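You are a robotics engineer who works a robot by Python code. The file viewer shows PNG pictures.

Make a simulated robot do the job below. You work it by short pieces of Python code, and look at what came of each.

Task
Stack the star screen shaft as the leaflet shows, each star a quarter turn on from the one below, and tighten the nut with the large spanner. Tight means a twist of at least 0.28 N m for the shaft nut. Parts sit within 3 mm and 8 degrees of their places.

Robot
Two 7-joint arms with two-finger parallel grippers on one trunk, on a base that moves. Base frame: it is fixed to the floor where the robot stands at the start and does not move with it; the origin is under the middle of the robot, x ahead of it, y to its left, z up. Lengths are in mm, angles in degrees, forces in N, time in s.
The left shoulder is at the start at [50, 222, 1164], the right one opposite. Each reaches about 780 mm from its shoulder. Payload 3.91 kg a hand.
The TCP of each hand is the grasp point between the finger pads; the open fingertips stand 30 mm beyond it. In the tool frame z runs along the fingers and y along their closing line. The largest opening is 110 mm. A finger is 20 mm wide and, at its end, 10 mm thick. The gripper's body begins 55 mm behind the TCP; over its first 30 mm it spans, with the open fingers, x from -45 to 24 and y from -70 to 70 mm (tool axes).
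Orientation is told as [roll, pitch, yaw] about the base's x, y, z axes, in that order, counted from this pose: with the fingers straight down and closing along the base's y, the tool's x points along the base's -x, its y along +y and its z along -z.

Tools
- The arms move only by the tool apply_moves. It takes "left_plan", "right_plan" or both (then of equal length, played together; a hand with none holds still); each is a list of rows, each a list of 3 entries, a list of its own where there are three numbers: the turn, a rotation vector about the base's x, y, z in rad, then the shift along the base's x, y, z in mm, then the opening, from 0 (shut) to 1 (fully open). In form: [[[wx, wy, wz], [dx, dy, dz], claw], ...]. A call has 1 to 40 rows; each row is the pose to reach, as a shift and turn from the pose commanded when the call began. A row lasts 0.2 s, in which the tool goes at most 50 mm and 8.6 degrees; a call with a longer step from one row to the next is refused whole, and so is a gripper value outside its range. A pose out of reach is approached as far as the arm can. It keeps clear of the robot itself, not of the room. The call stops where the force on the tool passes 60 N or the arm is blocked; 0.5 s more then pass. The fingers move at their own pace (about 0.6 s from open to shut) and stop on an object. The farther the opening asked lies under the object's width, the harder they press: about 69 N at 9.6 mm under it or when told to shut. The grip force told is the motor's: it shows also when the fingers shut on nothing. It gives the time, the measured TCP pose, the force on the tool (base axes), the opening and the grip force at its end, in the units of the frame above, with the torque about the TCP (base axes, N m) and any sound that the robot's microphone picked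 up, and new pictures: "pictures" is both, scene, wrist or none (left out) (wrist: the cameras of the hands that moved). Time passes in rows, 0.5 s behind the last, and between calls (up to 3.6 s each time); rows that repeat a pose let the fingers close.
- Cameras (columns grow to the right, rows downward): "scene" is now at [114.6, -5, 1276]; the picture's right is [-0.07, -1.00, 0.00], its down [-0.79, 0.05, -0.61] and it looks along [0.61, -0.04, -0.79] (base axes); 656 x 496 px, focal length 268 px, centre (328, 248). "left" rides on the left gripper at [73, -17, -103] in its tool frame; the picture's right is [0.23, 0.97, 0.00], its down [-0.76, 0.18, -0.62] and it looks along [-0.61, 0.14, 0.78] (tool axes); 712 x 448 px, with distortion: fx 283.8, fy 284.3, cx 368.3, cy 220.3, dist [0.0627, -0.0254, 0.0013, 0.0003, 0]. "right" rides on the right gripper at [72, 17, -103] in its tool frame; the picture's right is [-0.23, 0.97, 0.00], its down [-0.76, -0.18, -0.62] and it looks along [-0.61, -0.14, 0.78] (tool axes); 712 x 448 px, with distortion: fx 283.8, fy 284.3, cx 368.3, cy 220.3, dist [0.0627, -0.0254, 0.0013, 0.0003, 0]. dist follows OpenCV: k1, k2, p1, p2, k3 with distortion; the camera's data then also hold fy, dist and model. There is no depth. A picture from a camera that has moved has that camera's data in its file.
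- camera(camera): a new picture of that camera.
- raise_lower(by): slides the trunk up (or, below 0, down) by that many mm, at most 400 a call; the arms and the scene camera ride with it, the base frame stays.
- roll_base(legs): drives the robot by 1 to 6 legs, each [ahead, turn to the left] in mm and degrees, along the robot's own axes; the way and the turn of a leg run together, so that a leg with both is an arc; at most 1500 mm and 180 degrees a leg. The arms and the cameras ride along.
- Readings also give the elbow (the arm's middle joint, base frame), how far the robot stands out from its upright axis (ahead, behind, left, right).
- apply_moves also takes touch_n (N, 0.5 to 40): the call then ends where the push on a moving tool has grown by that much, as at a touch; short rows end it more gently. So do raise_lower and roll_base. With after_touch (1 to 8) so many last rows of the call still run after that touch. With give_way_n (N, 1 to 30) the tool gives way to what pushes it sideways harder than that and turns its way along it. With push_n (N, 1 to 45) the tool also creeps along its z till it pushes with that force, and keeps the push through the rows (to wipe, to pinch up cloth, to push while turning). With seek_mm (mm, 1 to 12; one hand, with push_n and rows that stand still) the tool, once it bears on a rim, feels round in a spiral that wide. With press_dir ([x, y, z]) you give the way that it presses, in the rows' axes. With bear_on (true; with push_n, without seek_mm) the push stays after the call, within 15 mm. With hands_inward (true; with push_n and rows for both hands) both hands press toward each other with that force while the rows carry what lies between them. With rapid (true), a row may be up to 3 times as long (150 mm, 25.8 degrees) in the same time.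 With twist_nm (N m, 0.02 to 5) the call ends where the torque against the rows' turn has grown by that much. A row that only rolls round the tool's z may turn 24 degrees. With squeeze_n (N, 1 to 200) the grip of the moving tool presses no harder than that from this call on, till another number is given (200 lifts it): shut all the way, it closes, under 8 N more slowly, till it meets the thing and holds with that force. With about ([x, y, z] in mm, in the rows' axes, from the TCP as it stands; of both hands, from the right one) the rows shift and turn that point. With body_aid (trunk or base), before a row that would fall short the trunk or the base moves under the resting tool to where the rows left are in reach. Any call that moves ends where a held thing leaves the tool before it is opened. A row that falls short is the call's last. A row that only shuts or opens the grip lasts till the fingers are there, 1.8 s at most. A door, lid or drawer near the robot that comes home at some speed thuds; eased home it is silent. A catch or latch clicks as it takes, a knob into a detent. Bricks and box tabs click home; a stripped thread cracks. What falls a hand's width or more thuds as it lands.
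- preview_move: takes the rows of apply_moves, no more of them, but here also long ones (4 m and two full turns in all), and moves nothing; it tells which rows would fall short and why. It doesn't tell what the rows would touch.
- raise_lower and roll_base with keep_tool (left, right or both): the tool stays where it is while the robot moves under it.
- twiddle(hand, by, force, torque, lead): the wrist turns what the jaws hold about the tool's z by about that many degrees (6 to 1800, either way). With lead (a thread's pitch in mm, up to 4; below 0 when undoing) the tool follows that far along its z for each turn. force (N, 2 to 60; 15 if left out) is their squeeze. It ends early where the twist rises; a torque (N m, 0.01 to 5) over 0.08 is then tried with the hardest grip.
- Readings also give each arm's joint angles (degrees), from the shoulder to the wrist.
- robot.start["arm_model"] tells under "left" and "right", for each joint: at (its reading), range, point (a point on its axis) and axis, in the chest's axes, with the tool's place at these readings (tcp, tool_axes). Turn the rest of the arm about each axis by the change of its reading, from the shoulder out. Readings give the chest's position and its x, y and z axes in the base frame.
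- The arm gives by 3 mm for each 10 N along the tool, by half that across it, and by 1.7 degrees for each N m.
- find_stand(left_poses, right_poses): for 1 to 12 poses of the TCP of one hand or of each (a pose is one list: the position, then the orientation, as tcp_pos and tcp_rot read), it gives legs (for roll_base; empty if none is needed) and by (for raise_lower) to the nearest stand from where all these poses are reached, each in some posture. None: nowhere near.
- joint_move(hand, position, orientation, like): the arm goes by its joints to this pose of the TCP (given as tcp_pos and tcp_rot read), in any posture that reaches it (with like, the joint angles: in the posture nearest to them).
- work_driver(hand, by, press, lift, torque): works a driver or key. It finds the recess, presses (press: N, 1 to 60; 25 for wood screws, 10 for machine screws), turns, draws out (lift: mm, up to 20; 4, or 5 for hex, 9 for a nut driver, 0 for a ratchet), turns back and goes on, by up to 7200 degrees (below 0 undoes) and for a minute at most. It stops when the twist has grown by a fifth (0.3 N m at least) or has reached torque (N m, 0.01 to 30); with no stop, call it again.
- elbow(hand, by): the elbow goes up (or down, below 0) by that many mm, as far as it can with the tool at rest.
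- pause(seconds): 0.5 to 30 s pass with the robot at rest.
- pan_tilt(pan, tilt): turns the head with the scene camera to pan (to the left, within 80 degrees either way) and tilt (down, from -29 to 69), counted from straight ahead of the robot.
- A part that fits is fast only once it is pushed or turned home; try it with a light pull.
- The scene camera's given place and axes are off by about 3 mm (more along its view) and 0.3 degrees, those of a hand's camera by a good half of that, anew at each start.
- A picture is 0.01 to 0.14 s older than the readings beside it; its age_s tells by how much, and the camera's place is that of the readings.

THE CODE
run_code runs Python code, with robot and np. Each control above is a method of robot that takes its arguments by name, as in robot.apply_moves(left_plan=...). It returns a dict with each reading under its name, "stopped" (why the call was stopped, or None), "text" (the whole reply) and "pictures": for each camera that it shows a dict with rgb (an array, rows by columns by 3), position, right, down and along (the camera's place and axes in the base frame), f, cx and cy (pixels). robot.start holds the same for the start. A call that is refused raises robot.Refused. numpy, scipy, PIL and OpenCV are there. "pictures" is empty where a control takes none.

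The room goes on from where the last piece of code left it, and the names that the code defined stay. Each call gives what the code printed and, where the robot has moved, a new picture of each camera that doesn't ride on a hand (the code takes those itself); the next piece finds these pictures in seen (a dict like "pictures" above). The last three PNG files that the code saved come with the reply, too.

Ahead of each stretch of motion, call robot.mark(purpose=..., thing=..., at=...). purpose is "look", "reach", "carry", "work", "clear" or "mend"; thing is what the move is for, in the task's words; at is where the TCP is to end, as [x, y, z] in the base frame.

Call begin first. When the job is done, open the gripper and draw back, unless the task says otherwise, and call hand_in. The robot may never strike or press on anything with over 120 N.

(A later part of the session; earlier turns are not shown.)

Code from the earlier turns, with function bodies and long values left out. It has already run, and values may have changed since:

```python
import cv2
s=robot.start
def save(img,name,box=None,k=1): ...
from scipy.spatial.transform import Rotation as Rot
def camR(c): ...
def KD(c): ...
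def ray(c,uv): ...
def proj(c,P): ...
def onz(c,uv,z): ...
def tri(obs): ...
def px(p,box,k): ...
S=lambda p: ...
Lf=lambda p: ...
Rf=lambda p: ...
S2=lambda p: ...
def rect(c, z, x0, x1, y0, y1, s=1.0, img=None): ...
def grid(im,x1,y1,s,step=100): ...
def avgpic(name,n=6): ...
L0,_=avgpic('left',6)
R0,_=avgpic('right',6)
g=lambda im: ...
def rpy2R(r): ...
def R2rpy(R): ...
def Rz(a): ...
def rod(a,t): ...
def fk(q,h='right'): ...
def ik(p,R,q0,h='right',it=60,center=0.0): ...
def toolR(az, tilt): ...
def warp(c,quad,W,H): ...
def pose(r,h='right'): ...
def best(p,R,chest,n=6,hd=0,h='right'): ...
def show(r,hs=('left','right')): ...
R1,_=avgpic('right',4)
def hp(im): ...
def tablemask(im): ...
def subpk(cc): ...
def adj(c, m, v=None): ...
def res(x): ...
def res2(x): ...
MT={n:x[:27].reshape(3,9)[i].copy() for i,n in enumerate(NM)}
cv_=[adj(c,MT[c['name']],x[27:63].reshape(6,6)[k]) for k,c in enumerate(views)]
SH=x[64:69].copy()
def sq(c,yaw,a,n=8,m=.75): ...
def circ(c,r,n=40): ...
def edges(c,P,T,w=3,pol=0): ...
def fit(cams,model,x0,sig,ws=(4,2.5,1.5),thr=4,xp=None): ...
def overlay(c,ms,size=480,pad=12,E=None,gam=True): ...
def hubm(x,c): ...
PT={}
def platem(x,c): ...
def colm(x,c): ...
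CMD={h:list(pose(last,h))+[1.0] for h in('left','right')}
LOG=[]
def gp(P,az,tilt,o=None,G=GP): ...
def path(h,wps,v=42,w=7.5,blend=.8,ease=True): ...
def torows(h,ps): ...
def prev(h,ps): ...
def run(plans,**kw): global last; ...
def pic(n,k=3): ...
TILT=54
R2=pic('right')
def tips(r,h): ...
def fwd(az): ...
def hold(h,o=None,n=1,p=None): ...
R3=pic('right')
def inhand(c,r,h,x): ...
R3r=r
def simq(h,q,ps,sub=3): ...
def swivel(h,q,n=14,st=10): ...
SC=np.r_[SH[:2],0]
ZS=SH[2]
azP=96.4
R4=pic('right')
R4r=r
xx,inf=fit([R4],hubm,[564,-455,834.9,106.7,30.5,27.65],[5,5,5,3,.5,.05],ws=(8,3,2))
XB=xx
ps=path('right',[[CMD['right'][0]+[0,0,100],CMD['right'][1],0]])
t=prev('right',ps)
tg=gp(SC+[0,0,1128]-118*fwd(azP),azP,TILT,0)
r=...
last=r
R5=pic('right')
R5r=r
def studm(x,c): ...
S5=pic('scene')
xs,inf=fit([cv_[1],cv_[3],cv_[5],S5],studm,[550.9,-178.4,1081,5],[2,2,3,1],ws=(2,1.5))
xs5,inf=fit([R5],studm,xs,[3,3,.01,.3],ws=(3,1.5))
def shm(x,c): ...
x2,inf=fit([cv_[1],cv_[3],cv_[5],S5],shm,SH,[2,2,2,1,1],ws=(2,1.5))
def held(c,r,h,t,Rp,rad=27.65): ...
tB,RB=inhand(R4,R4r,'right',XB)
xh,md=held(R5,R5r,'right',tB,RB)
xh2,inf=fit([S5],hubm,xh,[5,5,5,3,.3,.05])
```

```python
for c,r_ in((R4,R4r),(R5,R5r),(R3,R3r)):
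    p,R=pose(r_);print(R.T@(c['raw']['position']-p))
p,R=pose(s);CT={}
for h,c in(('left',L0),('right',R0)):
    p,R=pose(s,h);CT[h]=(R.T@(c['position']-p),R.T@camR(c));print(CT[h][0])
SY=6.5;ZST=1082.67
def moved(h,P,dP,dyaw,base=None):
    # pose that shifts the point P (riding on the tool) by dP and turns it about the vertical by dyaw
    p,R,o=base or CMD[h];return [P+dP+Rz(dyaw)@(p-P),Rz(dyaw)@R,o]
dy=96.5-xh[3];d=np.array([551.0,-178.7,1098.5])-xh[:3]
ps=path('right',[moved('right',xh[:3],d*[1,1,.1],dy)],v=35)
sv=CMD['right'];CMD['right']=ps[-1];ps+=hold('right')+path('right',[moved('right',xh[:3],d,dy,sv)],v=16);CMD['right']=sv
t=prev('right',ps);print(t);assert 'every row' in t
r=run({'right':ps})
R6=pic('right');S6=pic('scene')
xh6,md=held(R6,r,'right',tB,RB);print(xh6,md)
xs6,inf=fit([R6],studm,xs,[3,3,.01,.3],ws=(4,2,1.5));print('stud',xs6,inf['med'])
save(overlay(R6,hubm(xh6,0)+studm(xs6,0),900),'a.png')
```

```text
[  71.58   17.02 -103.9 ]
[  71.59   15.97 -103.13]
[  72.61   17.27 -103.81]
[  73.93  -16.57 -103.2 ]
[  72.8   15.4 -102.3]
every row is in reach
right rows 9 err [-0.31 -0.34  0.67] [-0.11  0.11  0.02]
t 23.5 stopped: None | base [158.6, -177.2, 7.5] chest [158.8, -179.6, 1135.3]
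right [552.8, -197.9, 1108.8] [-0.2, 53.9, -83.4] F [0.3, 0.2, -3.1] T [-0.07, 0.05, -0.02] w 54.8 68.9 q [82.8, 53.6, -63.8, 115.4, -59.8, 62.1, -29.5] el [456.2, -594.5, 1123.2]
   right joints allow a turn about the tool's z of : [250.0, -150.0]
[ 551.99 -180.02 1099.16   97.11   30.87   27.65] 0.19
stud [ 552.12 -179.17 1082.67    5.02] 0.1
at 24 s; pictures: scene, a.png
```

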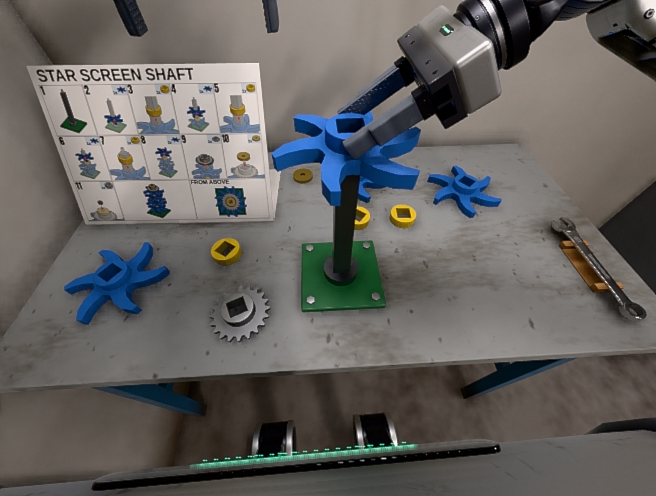

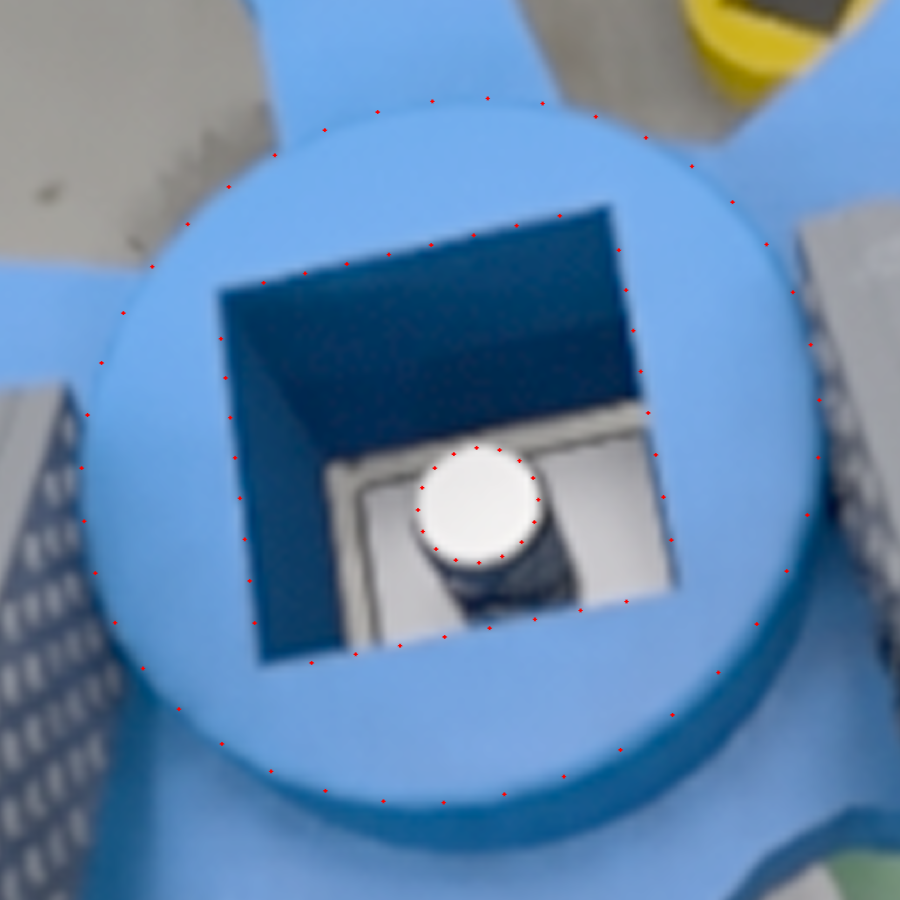

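```python
def sides(c,yaw,a,ks,lo=-.7,hi=.7,n=10):
    P=[];N=[]
    for k in ks:
        Rk=Rz(yaw+90*k)
        for t in np.linspace(lo,hi,n): P.append(np.array(c)+Rk@[a/2,t*a/2,0]);N.append(Rk@[0,1,0])
    return np.array(P),np.array(N)
def through(c,xh,ht,az,h,xs,zoff=0):
    yaw=xh[3]+90*np.round((az-xh[3])/90);k=1 if h=='right' else 3;lo,hi=(-.85,-.1) if h=='right' else (.1,.85)
    bm=lambda x,c:[sides(x[:3],x[3],x[4],[0],-.6,.6)+(-1,),sides(x[:3],x[3],x[4],[k],lo,hi,6)+(-1,)]
    xb,i1=fit([c],bm,[xh[0],xh[1],xh[2]-ht,yaw,xh[4]],[3,3,.01,3,.01],ws=(2,1.5))
    sm=lambda x,c:[sides(x[:3],x[3],x[4],[0],-.7,.7,14)+(1,),sides(x[:3],x[3],x[4],[k],lo,hi,6)+(1,)]
    xq,i2=fit([c],sm,[xs[0],xs[1],ZS+zoff,yaw,29],[3,3,.01,3,.01],ws=(2,1.5))
    return xb,xq,bm(xb,0)+sm(xq,0)
xb,xq,ms=through(R6,xh6,36,96.5,'right',xs6);print(xh6,xb,xq,xs6,sep='\n')
save(overlay(R6,ms,900,gam=False),'a.png')
```

```text
[ 551.99 -180.02 1099.16   97.11   30.87   27.65]
[ 551.66 -179.96 1063.16   97.03   30.87]
[ 551.33 -178.57 1057.7    96.53   29.  ]
[ 552.12 -179.17 1082.67    5.02]
at 24 s; pictures: a.png
```

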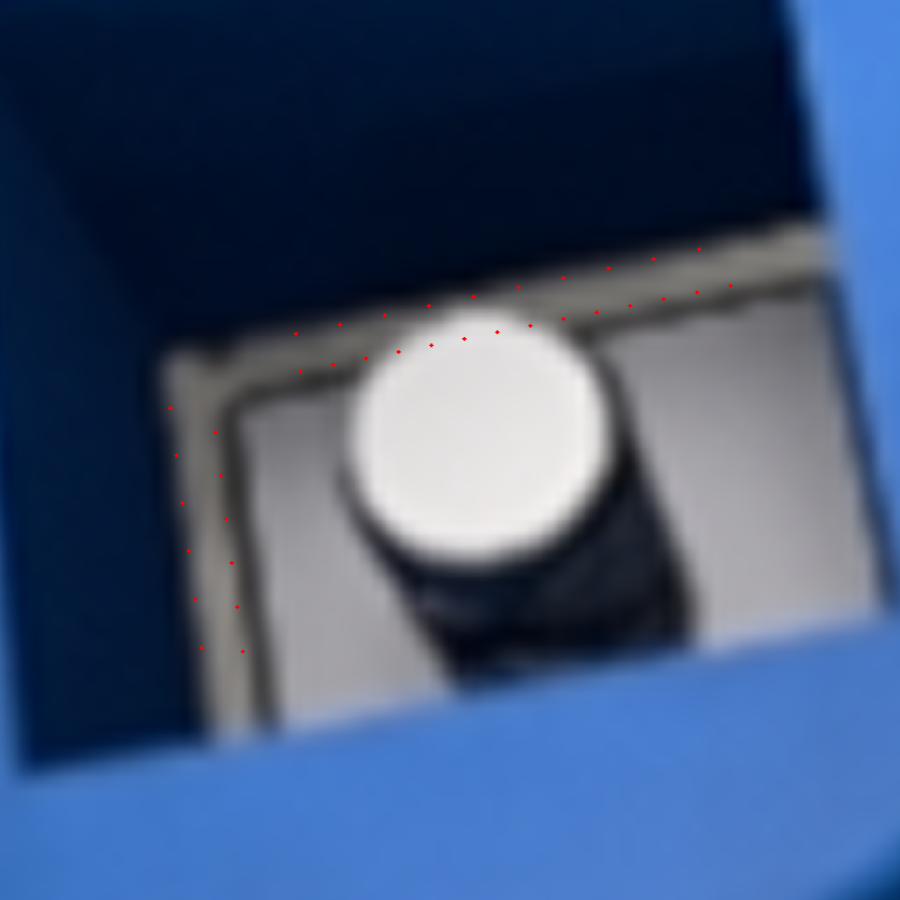

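```python
a=moved('right',xh6[:3],np.array([.2,.95,-3]),-.4);b=moved('right',xh6[:3],np.array([.2,.95,-18]),-.4)
r=run({'right':[a,b]},touch_n=5)
R7=pic('right')
xh7,md=held(R7,r,'right',tB,RB);print(xh7,md)
xs7,inf=fit([R7],studm,xs,[3,3,.01,.3],ws=(4,2,1.5));print('stud',xs7,inf['med'])
save(overlay(R7,hubm(xh7,0)+studm(xs7,0),900),'a.png')
```

```text
right rows 2 err [-0.89  0.32 -0.23] [-0.22  0.21 -0.02]
t 24.7 stopped: None | base [158.6, -177.2, 7.5] chest [158.9, -179.6, 1135.3]
right [552.3, -196.3, 1089.9] [-0.4, 53.8, -84.0] F [0.1, -0.8, -2.5] T [-0.03, 0.0, -0.03] w 54.8 69.2 q [80.6, 54.2, -64.8, 116.6, -61.8, 60.1, -30.0] el [453.5, -596.7, 1111.8]
   right joints allow a turn about the tool's z of : [250.0, -150.0]
[ 551.65 -178.17 1080.3    96.66   30.88   27.65] 0.18
stud [ 551.72 -178.77 1082.67    5.07] 0.09
at 25 s; pictures: scene, a.png
```

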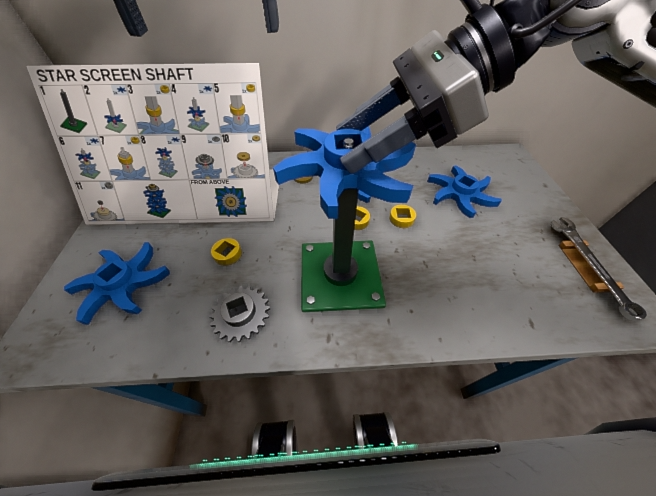

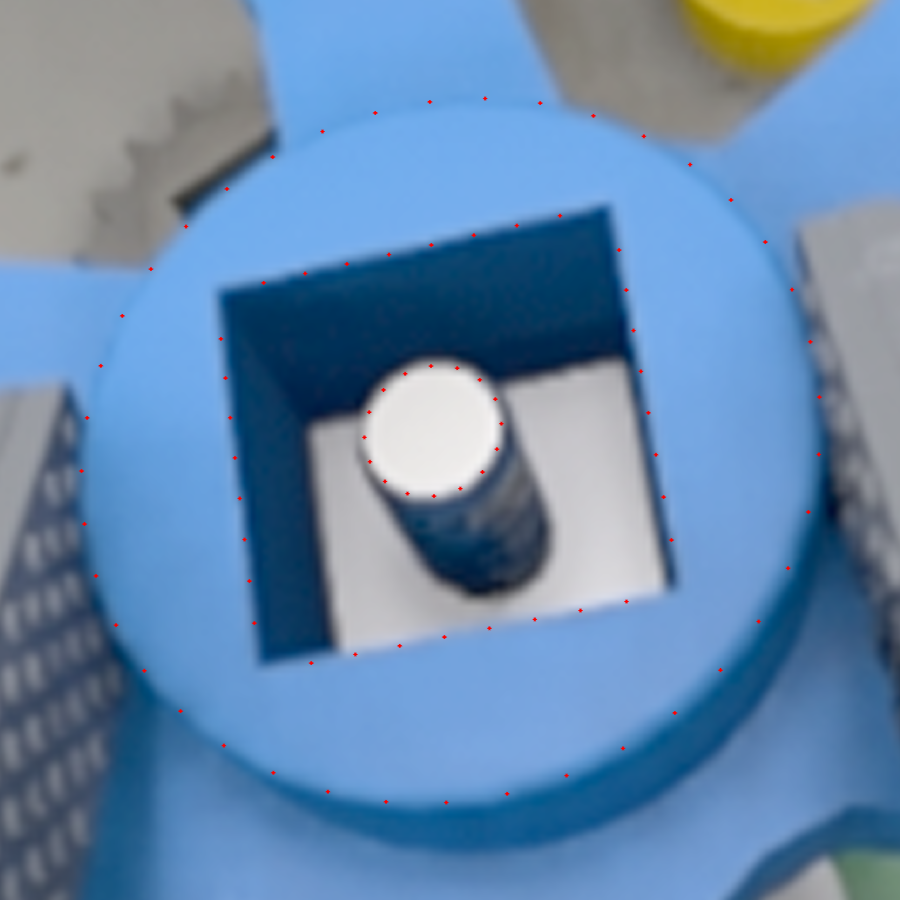

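```python
def down(h,d,v=18,**kw):
    ps=path(h,[[CMD[h][0]-[0,0,d],CMD[h][1],None]],v=v);t=prev(h,ps);assert 'every row' in t,t
    return run({h:ps},**kw)
ON={'right':(CMD['right'][0]+CMD['right'][1]@tB,CMD['right'][1]@RB)};print(ON)
r=down('right',209)
if not r['stopped'] and r['right_force'][2]<6:
    r=down('right',9,v=3,touch_n=4)
R8=pic('right');save(g(R8['rgb']),'a.png',k=2)
```

```text
{'right': (array([ 552.12, -178.67, 1080.5 ]), array([[-0.11, -0.99,  0.  ],
       [ 0.99, -0.11,  0.  ],
       [-0.  ,  0.  ,  1.  ]]))}
right rows 13 err [-0.19 -0.48 -0.23] [0.09 0.13 0.12]
t 27.7 stopped: None | base [158.6, -177.1, 7.5] chest [158.8, -179.4, 1135.2]
right [553.0, -197.1, 880.9] [-0.2, 54.1, -83.7] F [-0.5, 2.1, -2.2] T [0.04, -0.03, 0.0] w 54.8 68.7 q [55.5, 53.7, -75.8, 111.4, -73.5, 42.5, -52.4] el [427.8, -596.4, 1030.6]
   right joints allow a turn about the tool's z of : [300.0, -120.0]
right rows 4 err [ 0.31 -1.48  0.87] [-0.2  -0.02 -0.04]
  cmd reset to the reading
t 29.3 stopped: stopped in row 4 (right hand): the force on the tool changed by as much as was asked; the commanded pose now lies on the row's line, as far along as the tool got | base [158.6, -177.2, 7.5] chest [158.7, -179.6, 1135.2]
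right [553.5, -198.1, 873.0] [0.0, 53.8, -83.7] F [0.1, -0.2, 0.1] T [0.01, -0.02, -0.01] w 54.8 68.8 q [54.7, 53.3, -76.0, 110.7, -73.8, 42.0, -53.2] el [426.6, -598.5, 1030.5]
   right joints allow a turn about the tool's z of : [300.0, -120.0]
   stopped in row 4 (right hand) : the force on the tool changed by as much as was asked; the commanded pose now lies on the row's line, as far along as the tool got
at 29 s; pictures: scene, a.png
```

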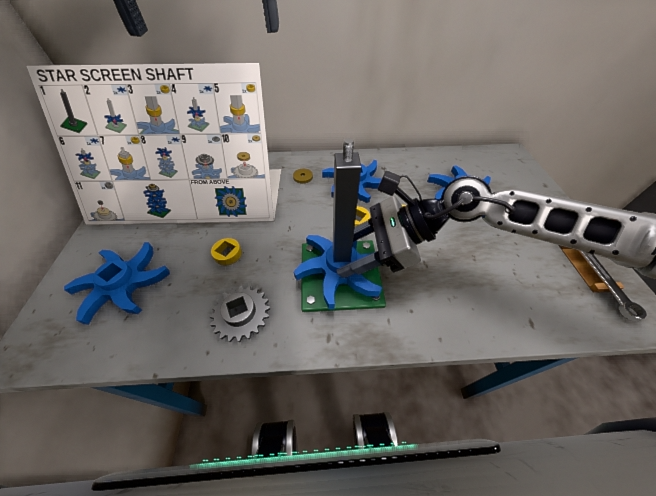

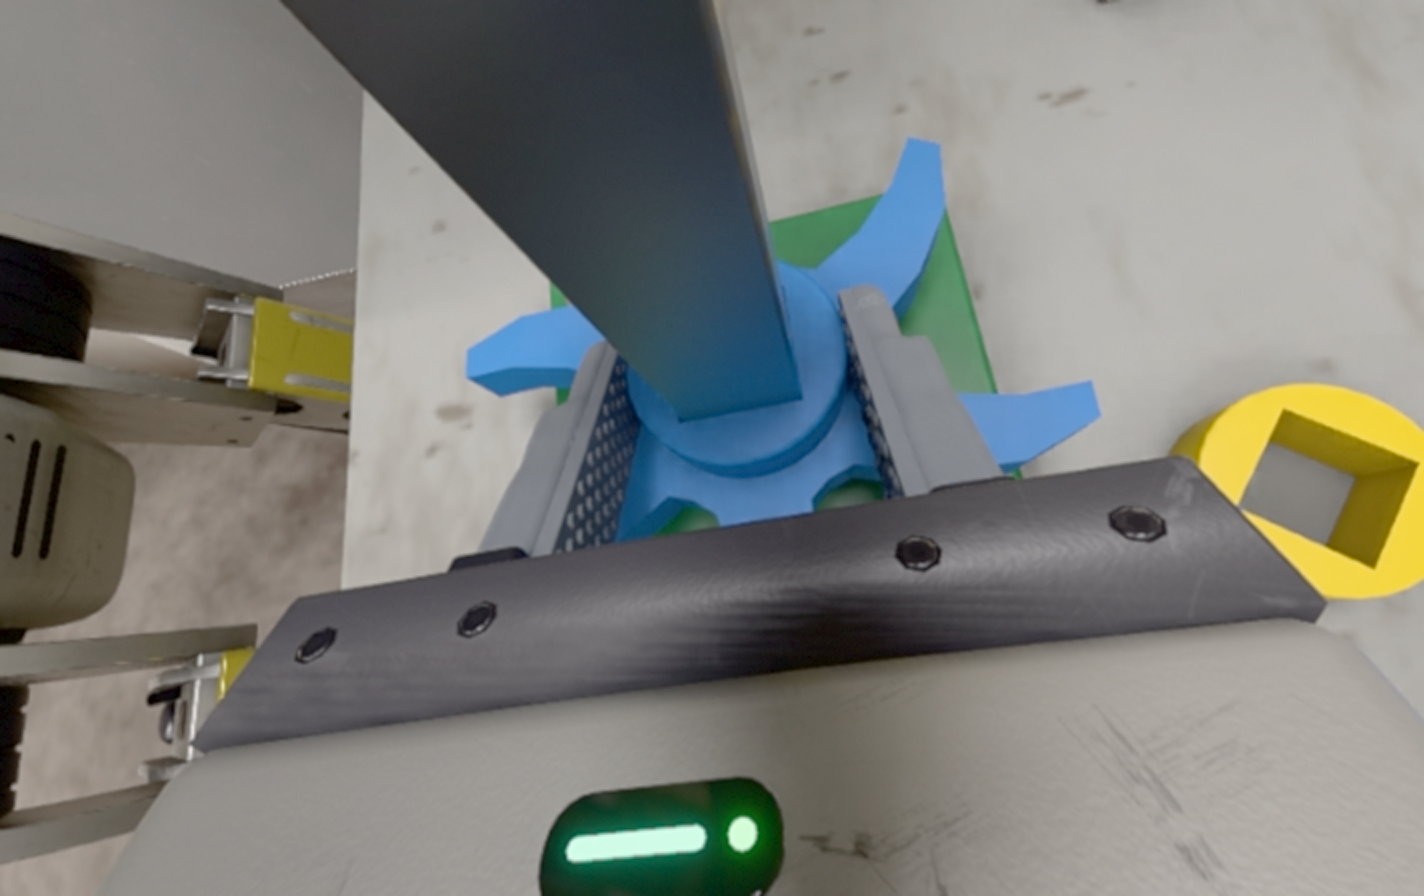

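```python
CMD['right']=[np.r_[LOG[-1][1][0][:2],873.0],LOG[-1][1][1],0]
def run(plans,**kw):
    global last
    n=max(len(p) for p in plans.values());plans={h:list(p)+[p[-1]]*(n-len(p)) for h,p in plans.items()}
    r=robot.apply_moves(**{h+'_plan':torows(h,p) for h,p in plans.items()},**kw);last=r
    for h,p in plans.items():
        st=CMD[h];CMD[h]=list(p[-1]);pm,Rm=pose(r,h);e=pm-CMD[h][0];er=np.degrees(Rot.from_matrix(Rm@CMD[h][1].T).as_rotvec())
        print(h,'rows',n,'err',e,er)
        if r['stopped'] or np.linalg.norm(e)>5:
            W=[st]+p;cand=[]
            for a,b in zip(W,W[1:]):
                rv=Rot.from_matrix(b[1]@a[1].T).as_rotvec()
                for t in np.linspace(0,1,41):
                    q=a[0]+t*(b[0]-a[0]);Q=Rot.from_rotvec(rv*t).as_matrix()@a[1]
                    cand.append((np.hypot(np.linalg.norm(q-pm),4*np.degrees(Rot.from_matrix(Q@Rm.T).magnitude())),q,Q,b[2]))
            c=min(cand,key=lambda a:a[0]);CMD[h]=list(c[1:]) if c[0]<5 else [pm,Rm,c[3]];print('  cmd set on the line, off',round(c[0],1),CMD[h][0])
        LOG.append((h,list(CMD[h]),r))
    show(r,plans.keys());return r
def show(r,hs=('left','right')):
    print('t',r.get('time'),'stopped:',r['stopped'],'chest',r.get('chest position'))
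    for h in hs:
        if h+'_tcp_pos' in r: print(h,r[h+'_tcp_pos'],r[h+'_tcp_rot'],'F',r[h+'_force'],'T',r[h+'_torque'],'w',r[h+'_gripper_width'],r[h+'_grasp_force'],'q',r[h+'_joint angles'],'el',r[h+'_elbow'])
    for k in r:
        if k not in s and 'joints allow' not in k and not k.startswith('stopped in'): print('  ',k,':',r[k])
def go(h,wps,**kw):
    pk={k:kw.pop(k) for k in ('v','w','blend','ease') if k in kw}
    ps=path(h,wps,**pk);t=prev(h,ps);assert 'every row' in t,t
    return run({h:ps},**kw)
CH=np.array([159.3,-178.8,1135.])
def simshow(h,wps,q=None,every=3):
    o=simq(h,q if q is not None else last[h+'_joint angles'],path(h,wps))
    for a in o[every-1::every]+[o[-1]]: print(np.round(a[0]),round(a[1],1),'m',round(a[2]),np.round(a[3]))
    return o
def leave(h,az,back=50,up=30,o=.68): return [CMD[h][0]-back*fwd(az)+[0,0,up],CMD[h][1],o]
P=PT['s2'];az=91.3
W=[leave('right',96.5),gp(P[:3]+[0,0,45],az,TILT),gp(P[:3]+[0,0,-5.7]+1.5*fwd(az),az,TILT)]
simshow('right',W+[gp(P[:3]+[0,0,45],az,TILT),gp(SC+[0,0,1110]-60*fwd(110),96.5,TILT),gp(SC+[0,0,1110],96.5,TILT),gp(SC+[0,0,880],96.5,TILT)])
robot.mark(purpose='clear',thing='first star',at=W[0][0].tolist())
r=run({'right':hold('right',.68)})
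robot.mark(purpose='reach',thing='first spacer',at=W[-1][0].tolist())
r=go('right',W,v=30)
c=pic('right')
xx,inf=fit([c],hubm,P,[5,5,5,3,.5,.05],ws=(8,3,2));print(xx,P,inf['med'])
save(g(c['rgb']),'a.png',k=2);save(overlay(c,hubm(xx,0)),'b.png');R9=c
```

```text
[ 55.  60. -70. 103. -60.  52. -67.] 0.0 m 41 [ 407. -622. 1047.]
[ 57.  51. -67.  72. -54.  65. -83.] 0.0 m 50 [ 439. -588. 1033.]
[ 60.  52. -66.  74. -54.  66. -80.] 0.0 m 49 [ 439. -592. 1042.]
[ 68.  60. -65.  97. -55.  65. -61.] 0.0 m 47 [ 423. -620. 1081.]
[ 80.  61. -61. 109. -53.  68. -42.] 0.0 m 35 [ 428. -621. 1116.]
[ 80.  55. -66. 117. -62.  59. -32.] 0.0 m 27 [ 451. -600. 1110.]
[ 65.  56. -73. 117. -70.  48. -44.] 0.0 m 27 [ 434. -605. 1062.]
[ 58.  54. -76. 112. -73.  43. -51.] 0.0 m 32 [ 429. -600. 1038.]
right rows 1 err [ 0.31 -1.48  0.  ] [-0.2  -0.02 -0.04]
t 29.9 stopped: None chest [158.7, -179.6, 1135.2]
right [553.5, -198.1, 873.0] [0.0, 53.8, -83.7] F [-0.7, -0.1, -0.6] T [0.02, -0.01, 0.0] w 74.9 0.0 q [54.7, 53.3, -76.0, 110.7, -73.8, 41.9, -53.2] el [426.6, -598.5, 1030.5]
   left_mean force : [-0.14, -0.14, -0.05]
   right_mean force : [0.26, 0.04, 0.02]
right rows 11 err [ 0.73  2.11 -0.51] [ 0.2   0.18 -0.16]
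t 32.5 stopped: None chest [158.8, -179.6, 1135.2]
right [709.5, -330.3, 827.0] [-0.3, 54.2, -89.1] F [-0.6, 0.1, 0.4] T [0.0, 0.0, -0.06] w 74.9 0.0 q [53.8, 45.7, -64.7, 62.5, -54.7, 66.7, -89.1] el [449.0, -568.9, 1009.7]
[ 707.71 -314.45  817.9     1.72   30.71   27.8 ] [ 708.36 -314.5   819.11    1.34   30.15   27.81] 0.1
at 33 s; pictures: scene, a.png, b.png
```

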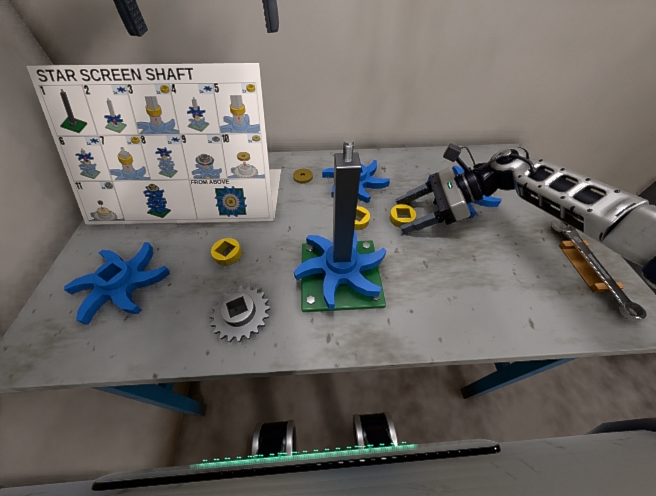

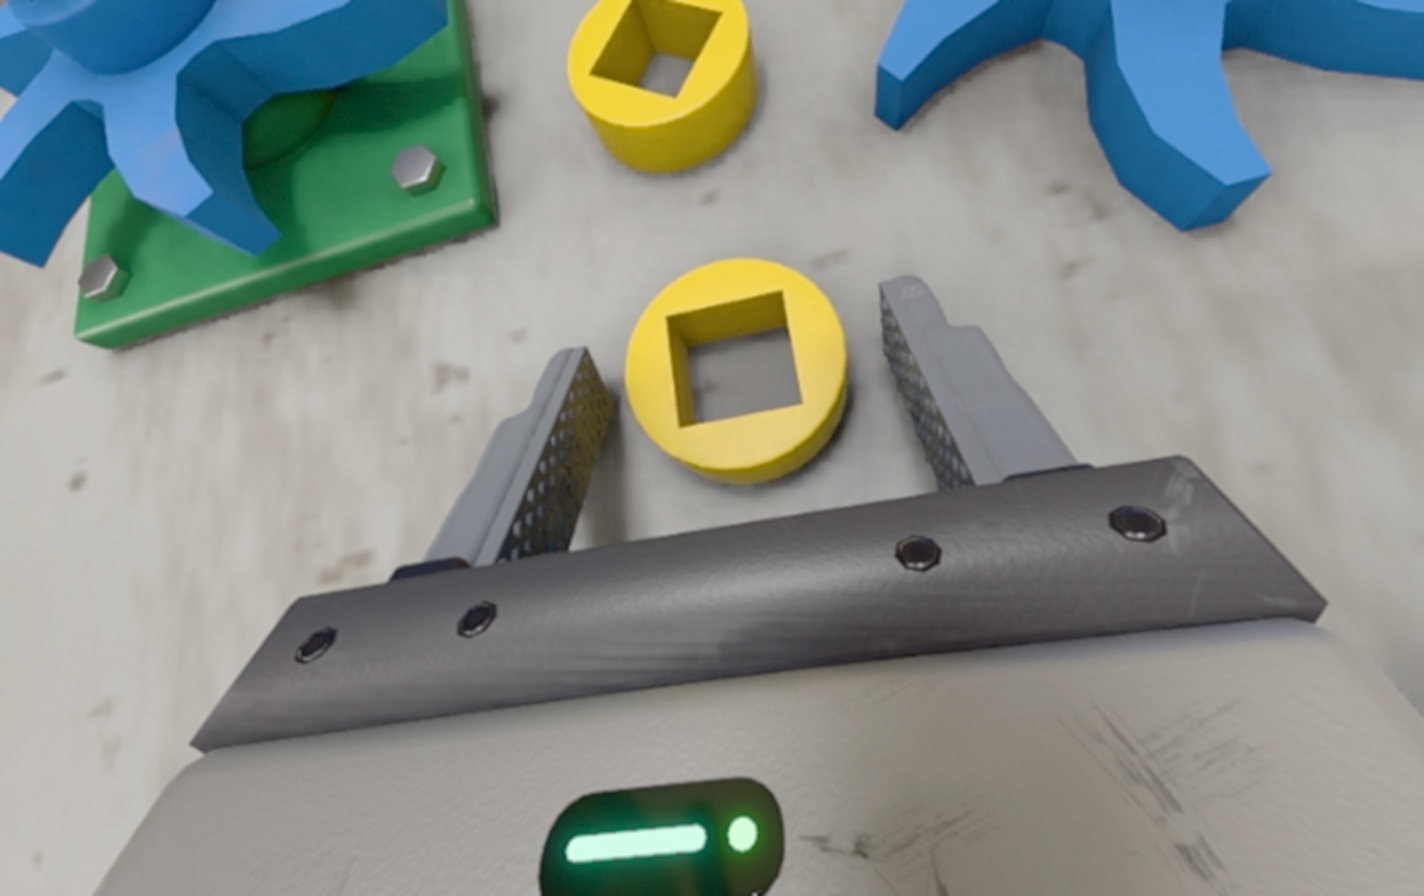

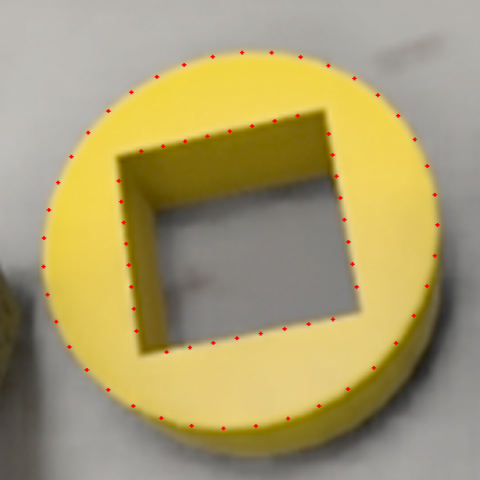

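```python
SAMP={'right':[(R0,s),(R1,None),(R3['raw'],R3r),(R4['raw'],R4r),(R5['raw'],R5r),(R9['raw'],last)],'left':[(L0,s)]}
SAMP['right'].pop(1)
def findlog(t): return [l for l in LOG if abs(l[2]['time']-t)<.01][0]
for c_,t_ in((R2,12.5),(R6,23.5),(R7,24.7),(R8,29.3)): SAMP['right'].append((c_['raw'],findlog(t_)[2]))
def setCT(h):
    T=[];Q=[]
    for c,r in SAMP[h]:
        p,R=pose(r,h);T.append(R.T@(c['position']-p));Q.append(R.T@camR(c))
    CT[h]=(np.mean(T,0),Rot.from_matrix(Q).mean().as_matrix());print(CT[h][0],np.round(CT[h][1].T,3).tolist())
setCT('right')
def bycmd(c,h,cmd=None):
    p,R,_=cmd or CMD[h];d=dict(c.get('raw',c));Q=R@CT[h][1]
    d.update(position=p+R@CT[h][0],right=Q[:,0],down=Q[:,1],along=Q[:,2]);d=adj(d,MT[h]);d['raw']=c.get('raw',c);return d
def picc(h):
    c=pic(h);SAMP[h].append((c['raw'],last));return bycmd(c,h)
def hubfit(c,x0,ws=(6,3,2)):
    x,inf=fit([c],hubm,[*x0[:4],30.8,27.65],[5,5,5,3,.02,.05],ws=ws);return x
def studfit(c,x0=None,z=ZST):
    x0=x0 if x0 is not None else [551.5,-178.6]
    return fit([c],studm,[x0[0],x0[1],z,5],[3,3,.01,.3],ws=(4,2,1.5))[0]
for c_,t_ in((R6,23.5),(R7,24.7)):
    cm=findlog(t_)[1];c=bycmd(c_,'right',cm);print(hubfit(c,[*(cm[0]+cm[1]@tB),96.5]),studfit(c))
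r=run({'right':hold('right',0)})
c=picc('right');xh=hubfit(c,[*PT['s2'][:3],91.3]);print(xh)
```

```text
[  72.2    16.87 -103.4 ] [[-0.227, 0.974, 0.001], [-0.762, -0.177, -0.623], [-0.607, -0.142, 0.782]]
[ 551.28 -179.18 1099.07   97.1    30.8    27.65] [ 551.43 -178.31 1082.67    5.03]
[ 551.52 -178.31 1081.22   96.7    30.8    27.64] [ 551.41 -178.52 1082.67    5.1 ]
right rows 1 err [ 0.73  2.01 -0.51] [-0.11  0.29  0.1 ]
t 33.5 stopped: None chest [158.7, -179.6, 1135.2]
right [709.5, -330.4, 827.0] [-0.5, 53.9, -89.0] F [-0.4, -0.4, 0.4] T [0.0, 0.01, -0.01] w 53.8 68.6 q [53.8, 45.8, -64.8, 62.5, -54.8, 66.6, -89.0] el [449.0, -568.9, 1009.7]
   left_mean force : [0.01, 0.03, -0.09]
   right_mean force : [-0.01, -0.01, -0.06]
[ 708.68 -314.94  818.69   91.86   30.79   27.7 ]
at 34 s; pictures: scene
```

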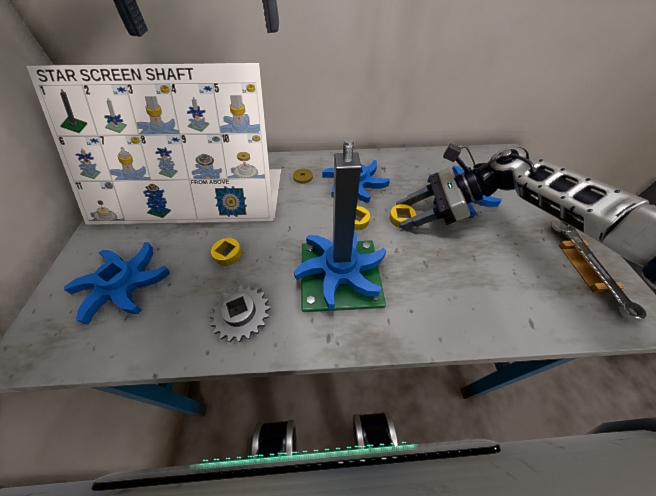

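```python
STUD={'right':np.array([551.45,-178.35]),'left':np.array([551.0,-178.4])};SY=6.6
HELD={}
def sethold(h,xh):
    p,R,_=CMD[h];HELD[h]=(R.T@(xh[:3]-p),R.T@Rz(xh[3]))
def partat(h,P,yaw):
    t,Rp=HELD[h];R=Rz(yaw)@Rp.T;return [np.array(P,float)-R@t,R,0]
def partnow(h):
    t,Rp=HELD[h];p,R,_=CMD[h];M=R@Rp;return np.r_[p+R@t,np.degrees(np.arctan2(M[1,0],M[0,0]))]
def chain(h,*segs):
    sv=CMD[h];ps=[]
    for wps,kw in segs:
        ps+=path(h,wps,**kw);CMD[h]=ps[-1]
    CMD[h]=sv;return ps
def check(h,ht,name='a.png'):
    c=picc(h);xh=hubfit(c,partnow(h));xs=studfit(c,STUD[h]);sethold(h,xh)
    print('hub',xh,'stud',xs,'offset',xs[:2]-xh[:2]);save(overlay(c,hubm(xh,0)+studm(xs,0),800),name);return c,xh,xs
def carry(h,vias,yaw,ht,thing,zend):
    ps=chain(h,(vias+[partat(h,[*STUD[h],1094+ht],yaw)],dict(v=38)),([partat(h,[*STUD[h],1062+ht],yaw)],dict(v=16)))
    t=prev(h,ps);assert 'every row' in t,t
    robot.mark(purpose='carry',thing=thing,at=partat(h,[*STUD[h],zend+ht],yaw)[0].tolist())
    run({h:ps});return check(h,ht)
sethold('right',xh)
c,xh,xs_=carry('right',[partat('right',xh[:3]+[0,0,50],xh[3]),partat('right',[600,-225,1120],96.6)],96.6,20,'first spacer',865)
```

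```text
right rows 15 err [-0.68 -1.55  0.98] [ 0.01 -0.12  0.1 ]
t 37.0 stopped: None chest [159.0, -179.3, 1132.3]
right [552.3, -197.3, 1091.8] [0.2, 54.0, -83.7] F [0.0, -0.6, -0.2] T [-0.02, 0.03, 0.02] w 53.8 68.8 q [81.0, 54.2, -64.7, 116.6, -61.8, 59.9, -29.7] el [452.7, -598.0, 1114.7]
hub [ 551.46 -178.34 1082.12   96.4    30.79   27.74] stud [ 551.06 -178.8  1082.67    4.98] offset [-0.39 -0.46]
at 37 s; pictures: scene, a.png
```

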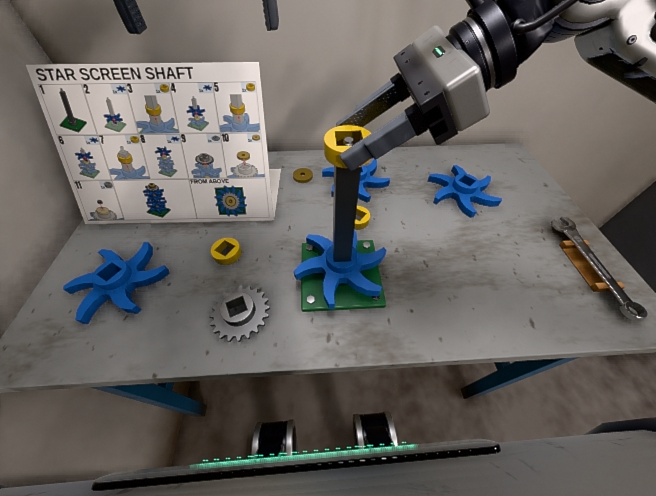

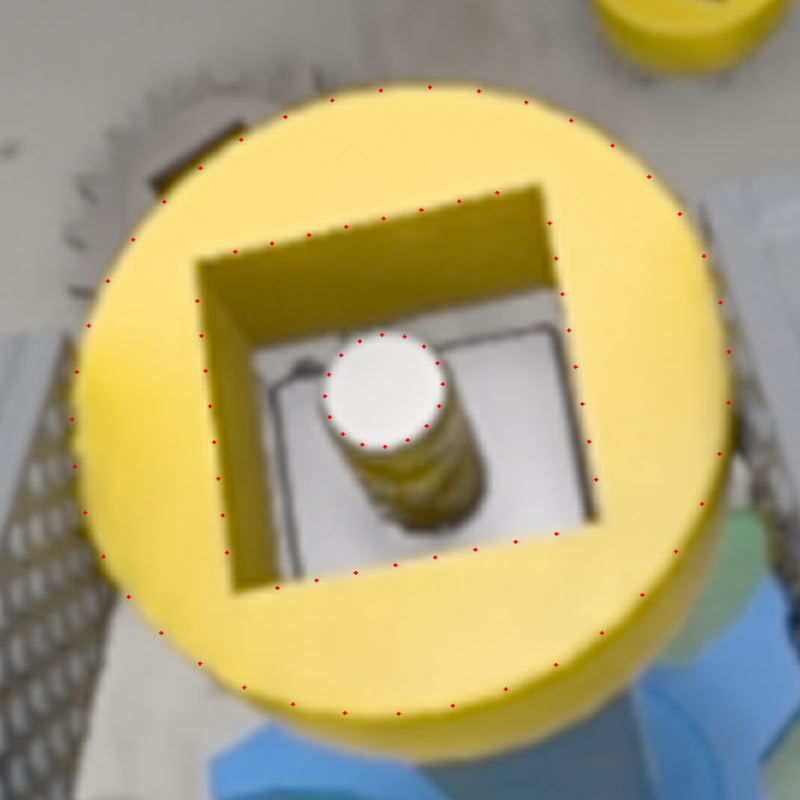

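```python
def enter(h,d,dyaw,depth=13):
    P=partnow(h)[:3]
    return run({h:[moved(h,P,np.array([*d,-2.]),dyaw),moved(h,P,np.array([*d,-depth]),dyaw)]},touch_n=5)
def seat(h,ht,zend):
    r=down(h,partnow(h)[2]-ht-zend-4)
    if not r['stopped'] and r[h+'_force'][2]<6:
        r=down(h,9,v=3,touch_n=4)
    print('bottom of the part at',partnow(h)[2]-ht);return r
r=enter('right',(-.35,-.35),.2)
if not r['stopped']: r=seat('right',20,864.5)
c=picc('right');save(g(c['rgb']),'a.png',k=1.5)
```

```text
right rows 2 err [ 0.41 -0.3   1.38] [ 0.01 -0.06  0.08]
t 38.0 stopped: None chest [159.0, -179.2, 1132.3]
right [553.1, -196.4, 1079.2] [0.1, 54.0, -83.6] F [-0.9, 1.0, 0.6] T [0.04, 0.01, 0.02] w 53.8 68.6 q [79.2, 54.7, -65.3, 117.3, -62.7, 58.7, -30.9] el [450.1, -595.9, 1106.4]
right rows 12 err [-0.79  0.2  -0.2 ] [ 0.03 -0.29 -0.25]
t 40.8 stopped: None chest [159.6, -179.3, 1134.2]
right [551.9, -195.9, 897.0] [0.5, 54.0, -83.6] F [1.7, 0.7, -0.2] T [0.0, -0.05, -0.02] w 53.8 68.7 q [57.5, 54.3, -75.5, 113.3, -74.0, 42.8, -49.5] el [428.8, -601.3, 1036.6]
right rows 4 err [-1.19  0.4   5.6 ] [ 0.21 -0.04 -0.02]
  cmd set on the line, off 1.5 [ 552.69 -196.1   893.83]
t 42.1 stopped: stopped in row 4 (right hand): the force on the tool changed by as much as was asked; the commanded pose now lies on the row's line, as far along as the tool got chest [159.4, -179.4, 1134.1]
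right [551.5, -195.7, 893.8] [0.1, 54.2, -83.7] F [0.9, -0.2, 1.5] T [0.02, 0.02, 0.01] w 53.8 68.9 q [57.0, 54.1, -75.6, 112.8, -73.9, 42.8, -50.0] el [427.2, -600.1, 1035.9]
bottom of the part at 865.125
at 42 s; pictures: scene, a.png
```

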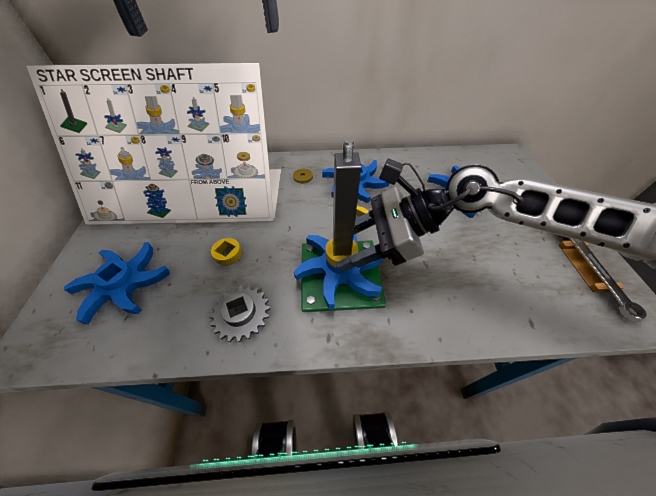

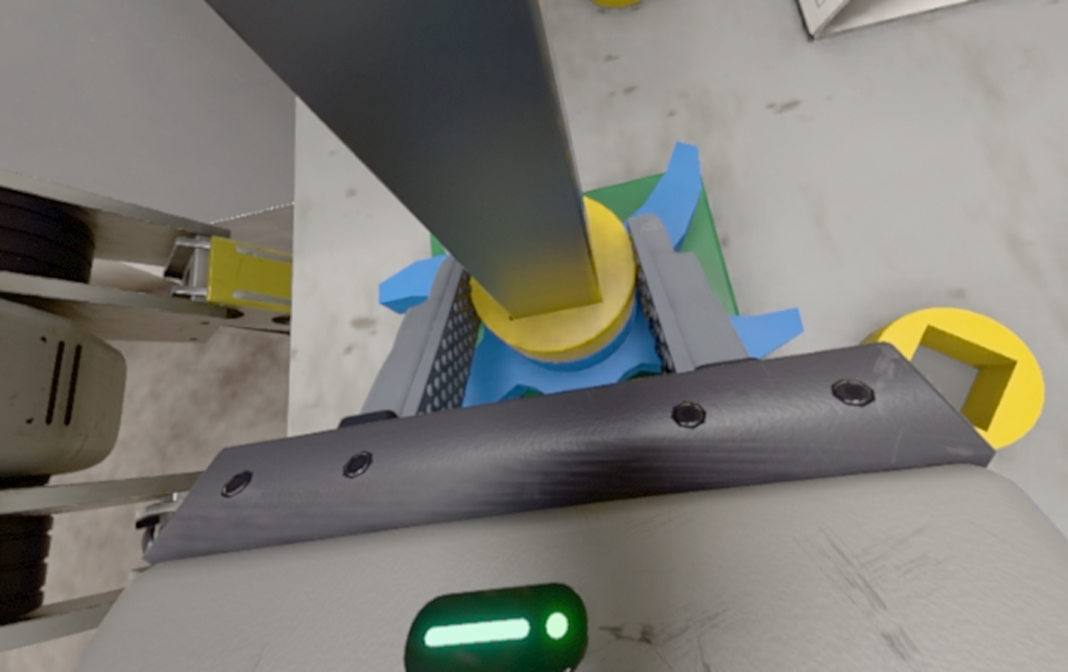

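```python
def pick(n,az,tilt=TILT,up=45,o=.68):
    P=PT[n];return [gp(P[:3]+[0,0,up],az,tilt,o),gp(P[:3]+[0,0,-5.7]+1.5*fwd(az),az,tilt,o)]
def place(az,z,tilt=TILT): return [gp(SC+[0,0,1125],az,tilt),gp(SC+[0,0,z],az,tilt),gp(SC+[0,0,z+30]-50*fwd(az),az,tilt)]
def brief(h,W,q=None):
    sv=CMD[h];q=last[h+'_joint angles'] if q is None else q
    for w in W:
        ps=path(h,[w]);o=simq(h,q,ps);q=o[-1][0];CMD[h]=ps[-1]
        print(np.round(w[0]),np.round(q),'err',round(max(a[1] for a in o),1),'m',round(min(a[2] for a in o)),'el',np.round(o[-1][3]),'ymax',round(max(a[3][1] for a in o)))
    CMD[h]=sv;return q
a=pick('D',66);b=pick('s3',70);c_=pick('C',40)
print('right');brief('right',[leave('right',96.5)]+a+a[:1]+place(65.7,915)+b+b[:1]+place(109.4,935)+c_+c_[:1]+place(90,970))
for azA,dz in((-15,-56.9),(40,-146.9)):
    a=pick('A',azA);b=pick('s1',-25)
    print('left',azA);brief('left',[gp([560,60,1080],-80,35)]+b+b[:1]+place(-81.7,990)+[gp([540,100,980],-40,TILT)]+a+a[:1]+[gp([540,50,1080],-50,TILT)]+place(azA+dz,1030))
```

```text
right
[ 558. -246.  924.] [ 57.  63. -71. 114. -64.  49. -57.] err 0.0 m 30 el [ 403. -629. 1058.] ymax -607
[ 832. -226.  894.] [ 68.  28. -69.  50. -67.  47. -59.] err 0.0 m 33 el [ 507. -480. 1039.] ymax -480
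[ 833. -224.  844.] [ 64.  23. -67.  41. -65.  46. -68.] err 0.0 m 39 el [ 504. -458. 1017.] ymax -458
[ 832. -226.  894.] [ 68.  28. -70.  50. -67.  47. -59.] err 0.0 m 42 el [ 507. -480. 1039.] ymax -464
[ 543. -196. 1139.] [ 99.  58. -72. 132. -89.  55.  24.] err 0.0 m 12 el [ 440. -610. 1167.] ymax -499
[ 543. -196.  929.] [  68.   60.  -89.  134. -135.   34.   31.] err 0.0 m 6 el [ 424. -618. 1074.] ymax -613
[ 522. -242.  959.] [  74.   73.  -90.  142. -122.   32.   21.] err 0.0 m 2 el [ 375. -656. 1106.] ymax -628
[ 690. -230.  879.] [ 72.  51. -92.  95. -71.  26. -40.] err 0.0 m 7 el [ 456. -585. 1070.] ymax -585
[ 690. -229.  828.] [ 64.  48. -90.  89. -68.  23. -49.] err 0.0 m 50 el [ 456. -573. 1041.] ymax -573
[ 690. -230.  879.] [ 72.  51. -92.  95. -71.  25. -40.] err 0.0 m 49 el [ 457. -585. 1071.] ymax -576
[ 557. -197. 1139.] [ 95.  50. -74. 104. -44.  69. -47.] err 0.0 m 38 el [ 470. -578. 1159.] ymax -578
[ 557. -197.  949.] [ 74.  52. -84. 107. -54.  54. -64.] err 0.0 m 35 el [ 458. -587. 1082.] ymax -581
[ 574. -244.  979.] [ 76.  58. -81. 105. -49.  63. -69.] err 0.0 m 38 el [ 439. -610. 1096.] ymax -593
[ 793. -485.  894.] [ 68.  66. -84.  73. -52.  30. -54.] err 0.0 m 40 el [ 403. -636. 1085.] ymax -616
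[ 794. -484.  843.] [ 60.  61. -80.  67. -45.  28. -64.] err 0.0 m 64 el [ 410. -624. 1059.] ymax -624
[ 793. -485.  894.] [ 69.  66. -84.  73. -51.  30. -54.] err 0.0 m 63 el [ 403. -636. 1086.] ymax -627
[ 551. -198. 1139.] [100.  57. -78. 118. -56.  54. -23.] err 0.0 m 26 el [ 443. -607. 1169.] ymax -607
[ 551. -198.  984.] [ 82.  60. -89. 122. -70.  38. -33.] err 0.0 m 21 el [ 435. -615. 1112.] ymax -609
[ 551. -248. 1014.] [ 83.  69. -84. 123. -60.  45. -42.] err 0.0 m 21 el [ 396. -645. 1122.] ymax -624
left -15
[ 558.   74. 1100.] [ 121.   61. -107.  102.  -47.   74.  -50.] err 0.0 m 10 el [ 287.  315. 1213.] ymax 315
[570.  63. 878.] [  72.   70. -102.  126. -164.   30.   64.] err 0.3 m 0 el [ 256.  333. 1093.] ymax 337
[571.  62. 828.] [  37.   65.  -71.  120. -164.   29.   51.] err 0.4 m 0 el [ 235.  320. 1026.] ymax 331
[570.  63. 878.] [  44.   69.  -71.  126. -154.   34.   47.] err 0.0 m 2 el [ 234.  329. 1052.] ymax 329
[ 548. -159. 1139.] [ 89.  35. -66. 110. -71.  59. -13.] err 0.0 m 14 el [ 413.  234. 1139.] ymax 330
[ 548. -159. 1004.] [ 74.  38. -75. 114. -83.  48. -21.] err 0.0 m 29 el [ 394.  246. 1072.] ymax 246
[ 541. -110. 1034.] [ 75.  47. -70. 117. -74.  52. -26.] err 0.0 m 27 el [ 363.  278. 1086.] ymax 278
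[525. 112. 994.] [ 64.  92. -71. 131. -81.  31. -16.] err 0.0 m 13 el [ 153.  345. 1136.] ymax 346
[492. 245. 894.] [  61.  103.  -94.  123. -115.    6.   12.] err 0.0 m 13 el [ 102.  335. 1156.] ymax 344
[494. 244. 844.] [  97.   99. -135.  117. -143.    4.   34.] err 0.0 m 12 el [ 112.  338. 1118.] ymax 338
[492. 245. 894.] [  57.  102.  -91.  123. -118.    5.   16.] err 0.0 m 21 el [ 104.  335. 1159.] ymax 338
[ 528.   65. 1094.] [ 56.  78. -37. 128. -74.  56. -11.] err 0.0 m 12 el [ 210.  344. 1108.] ymax 346
[ 545. -160. 1139.] [ 78.  30. -52. 116. -89.  69.   4.] err 0.0 m 15 el [ 423.  216. 1092.] ymax 340
[ 545. -160. 1044.] [ 65.  34. -58. 121. -99.  61.  -0.] err 0.0 m 23 el [ 396.  230. 1038.] ymax 230
[ 529. -112. 1074.] [ 66.  43. -52. 125. -89.  63.  -3.] err 0.0 m 19 el [ 368.  265. 1055.] ymax 265
left 40
[ 558.   74. 1100.] [ 121.   61. -107.  102.  -47.   74.  -50.] err 0.0 m 10 el [ 287.  315. 1213.] ymax 315
[570.  63. 878.] [  72.   70. -102.  126. -164.   30.   64.] err 0.3 m 0 el [ 256.  333. 1093.] ymax 337
[571.  62. 828.] [  37.   65.  -71.  120. -164.   29.   51.] err 0.4 m 0 el [ 235.  320. 1026.] ymax 331
[570.  63. 878.] [  44.   69.  -71.  126. -154.   34.   47.] err 0.0 m 2 el [ 234.  329. 1052.] ymax 329
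[ 548. -159. 1139.] [ 89.  35. -66. 110. -71.  59. -13.] err 0.0 m 14 el [ 413.  234. 1139.] ymax 330
[ 548. -159. 1004.] [ 74.  38. -75. 114. -83.  48. -21.] err 0.0 m 29 el [ 394.  246. 1072.] ymax 246
[ 541. -110. 1034.] [ 75.  47. -70. 117. -74.  52. -26.] err 0.0 m 27 el [ 363.  278. 1086.] ymax 278
[525. 112. 994.] [ 64.  92. -71. 131. -81.  31. -16.] err 0.0 m 13 el [ 153.  345. 1136.] ymax 346
[496. 227. 894.] [  75.   79. -108.  138. -164.   84.  109.] err 56.4 m 0 el [ 215.  343. 1109.] ymax 346
[497. 228. 844.] [ 101.   64. -147.  131. -164.   81.  132.] err 54.9 m 0 el [ 286.  326. 1145.] ymax 341
[496. 227. 894.] [ 111.   71. -147.  138. -164.   82.  121.] err 49.2 m 0 el [ 248.  338. 1157.] ymax 338
[ 528.   65. 1094.] [ 135.   82. -122.  128.  -63.   44.  -17.] err 39.0 m 0 el [ 192.  344. 1170.] ymax 346
[ 557. -160. 1139.] [112.  29. -99.  90. -23.  63. -65.] err 0.0 m 17 el [ 413.  206. 1234.] ymax 342
[ 557. -160. 1044.] [ 103.   30. -103.   95.  -28.   55.  -72.] err 0.0 m 44 el [ 423.  212. 1191.] ymax 212
[ 571. -112. 1074.] [ 105.   35. -102.   91.  -26.   64.  -74.] err 0.0 m 44 el [ 406.  233. 1198.] ymax 233
at 42 s; pictures: none, as the robot has not moved
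```

```python
def release(h,thing,at,o=.68):
    robot.mark(purpose='clear',thing=thing,at=np.array(at).tolist());return run({h:hold(h,o)})
def reach(h,W,n,thing,v=32):
    robot.mark(purpose='reach',thing=thing,at=W[-1][0].tolist())
    r=go(h,W,v=v);c=picc(h);x=hubfit(c,PT[n],(8,3,2));p,R,_=CMD[h]
    print('seen',x,'was',PT[n],'in tool',R.T@(x[:3]-p))
    save(np.hstack([cv2.resize(g(c['rgb']),None,fx=1.25,fy=1.25),overlay(c,hubm(x,0),560)]),'a.png');return c,x
W=[leave('right',96.5)]+pick('D',71)
brief('right',W)
print(prev('right',path('right',W,v=32)))
release('right','first spacer',W[0][0])
c,xh=reach('right',W,'D','second star')
```

```text
[ 558. -246.  924.] [ 57.  63. -71. 114. -64.  49. -57.] err 0.0 m 30 el [ 403. -629. 1058.] ymax -607
[ 834. -226.  894.] [ 69.  24. -68.  42. -64.  54. -68.] err 0.0 m 33 el [ 512. -463. 1042.] ymax -463
[ 834. -225.  844.] [ 66.  19. -66.  30. -61.  54. -78.] err 0.0 m 28 el [ 511. -435. 1024.] ymax -435
every row is in reach
right rows 1 err [0.71 0.8  0.07] [ 0.21 -0.04 -0.02]
t 42.7 stopped: None chest [159.4, -179.3, 1134.2]
right [553.4, -195.3, 893.9] [0.1, 54.2, -83.7] F [0.0, -0.5, -0.3] T [-0.02, 0.01, 0.04] w 74.7 0.1 q [57.0, 54.1, -75.5, 112.6, -73.7, 42.9, -50.3] el [427.2, -600.1, 1035.9]
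   left_mean force : [0.22, -0.17, -0.24]
   right_mean force : [0.01, 0.01, 0.21]
right rows 14 err [-0.78  0.86  0.01] [-0.13  0.23  0.14]
t 46.0 stopped: None chest [159.4, -179.4, 1134.2]
right [833.6, -224.2, 843.8] [-0.3, 53.8, -109.1] F [-0.2, 0.0, -0.7] T [0.04, 0.0, -0.03] w 74.7 0.1 q [65.2, 18.8, -64.1, 31.5, -63.6, 54.3, -76.6] el [513.0, -436.0, 1020.8]
seen [ 841.73 -208.84  833.3     6.78   30.8    27.65] was [ 840.22 -208.12  835.38    6.92   29.62   27.79] in tool [ 1.93  1.67 20.51]
at 46 s; pictures: scene, a.png
```

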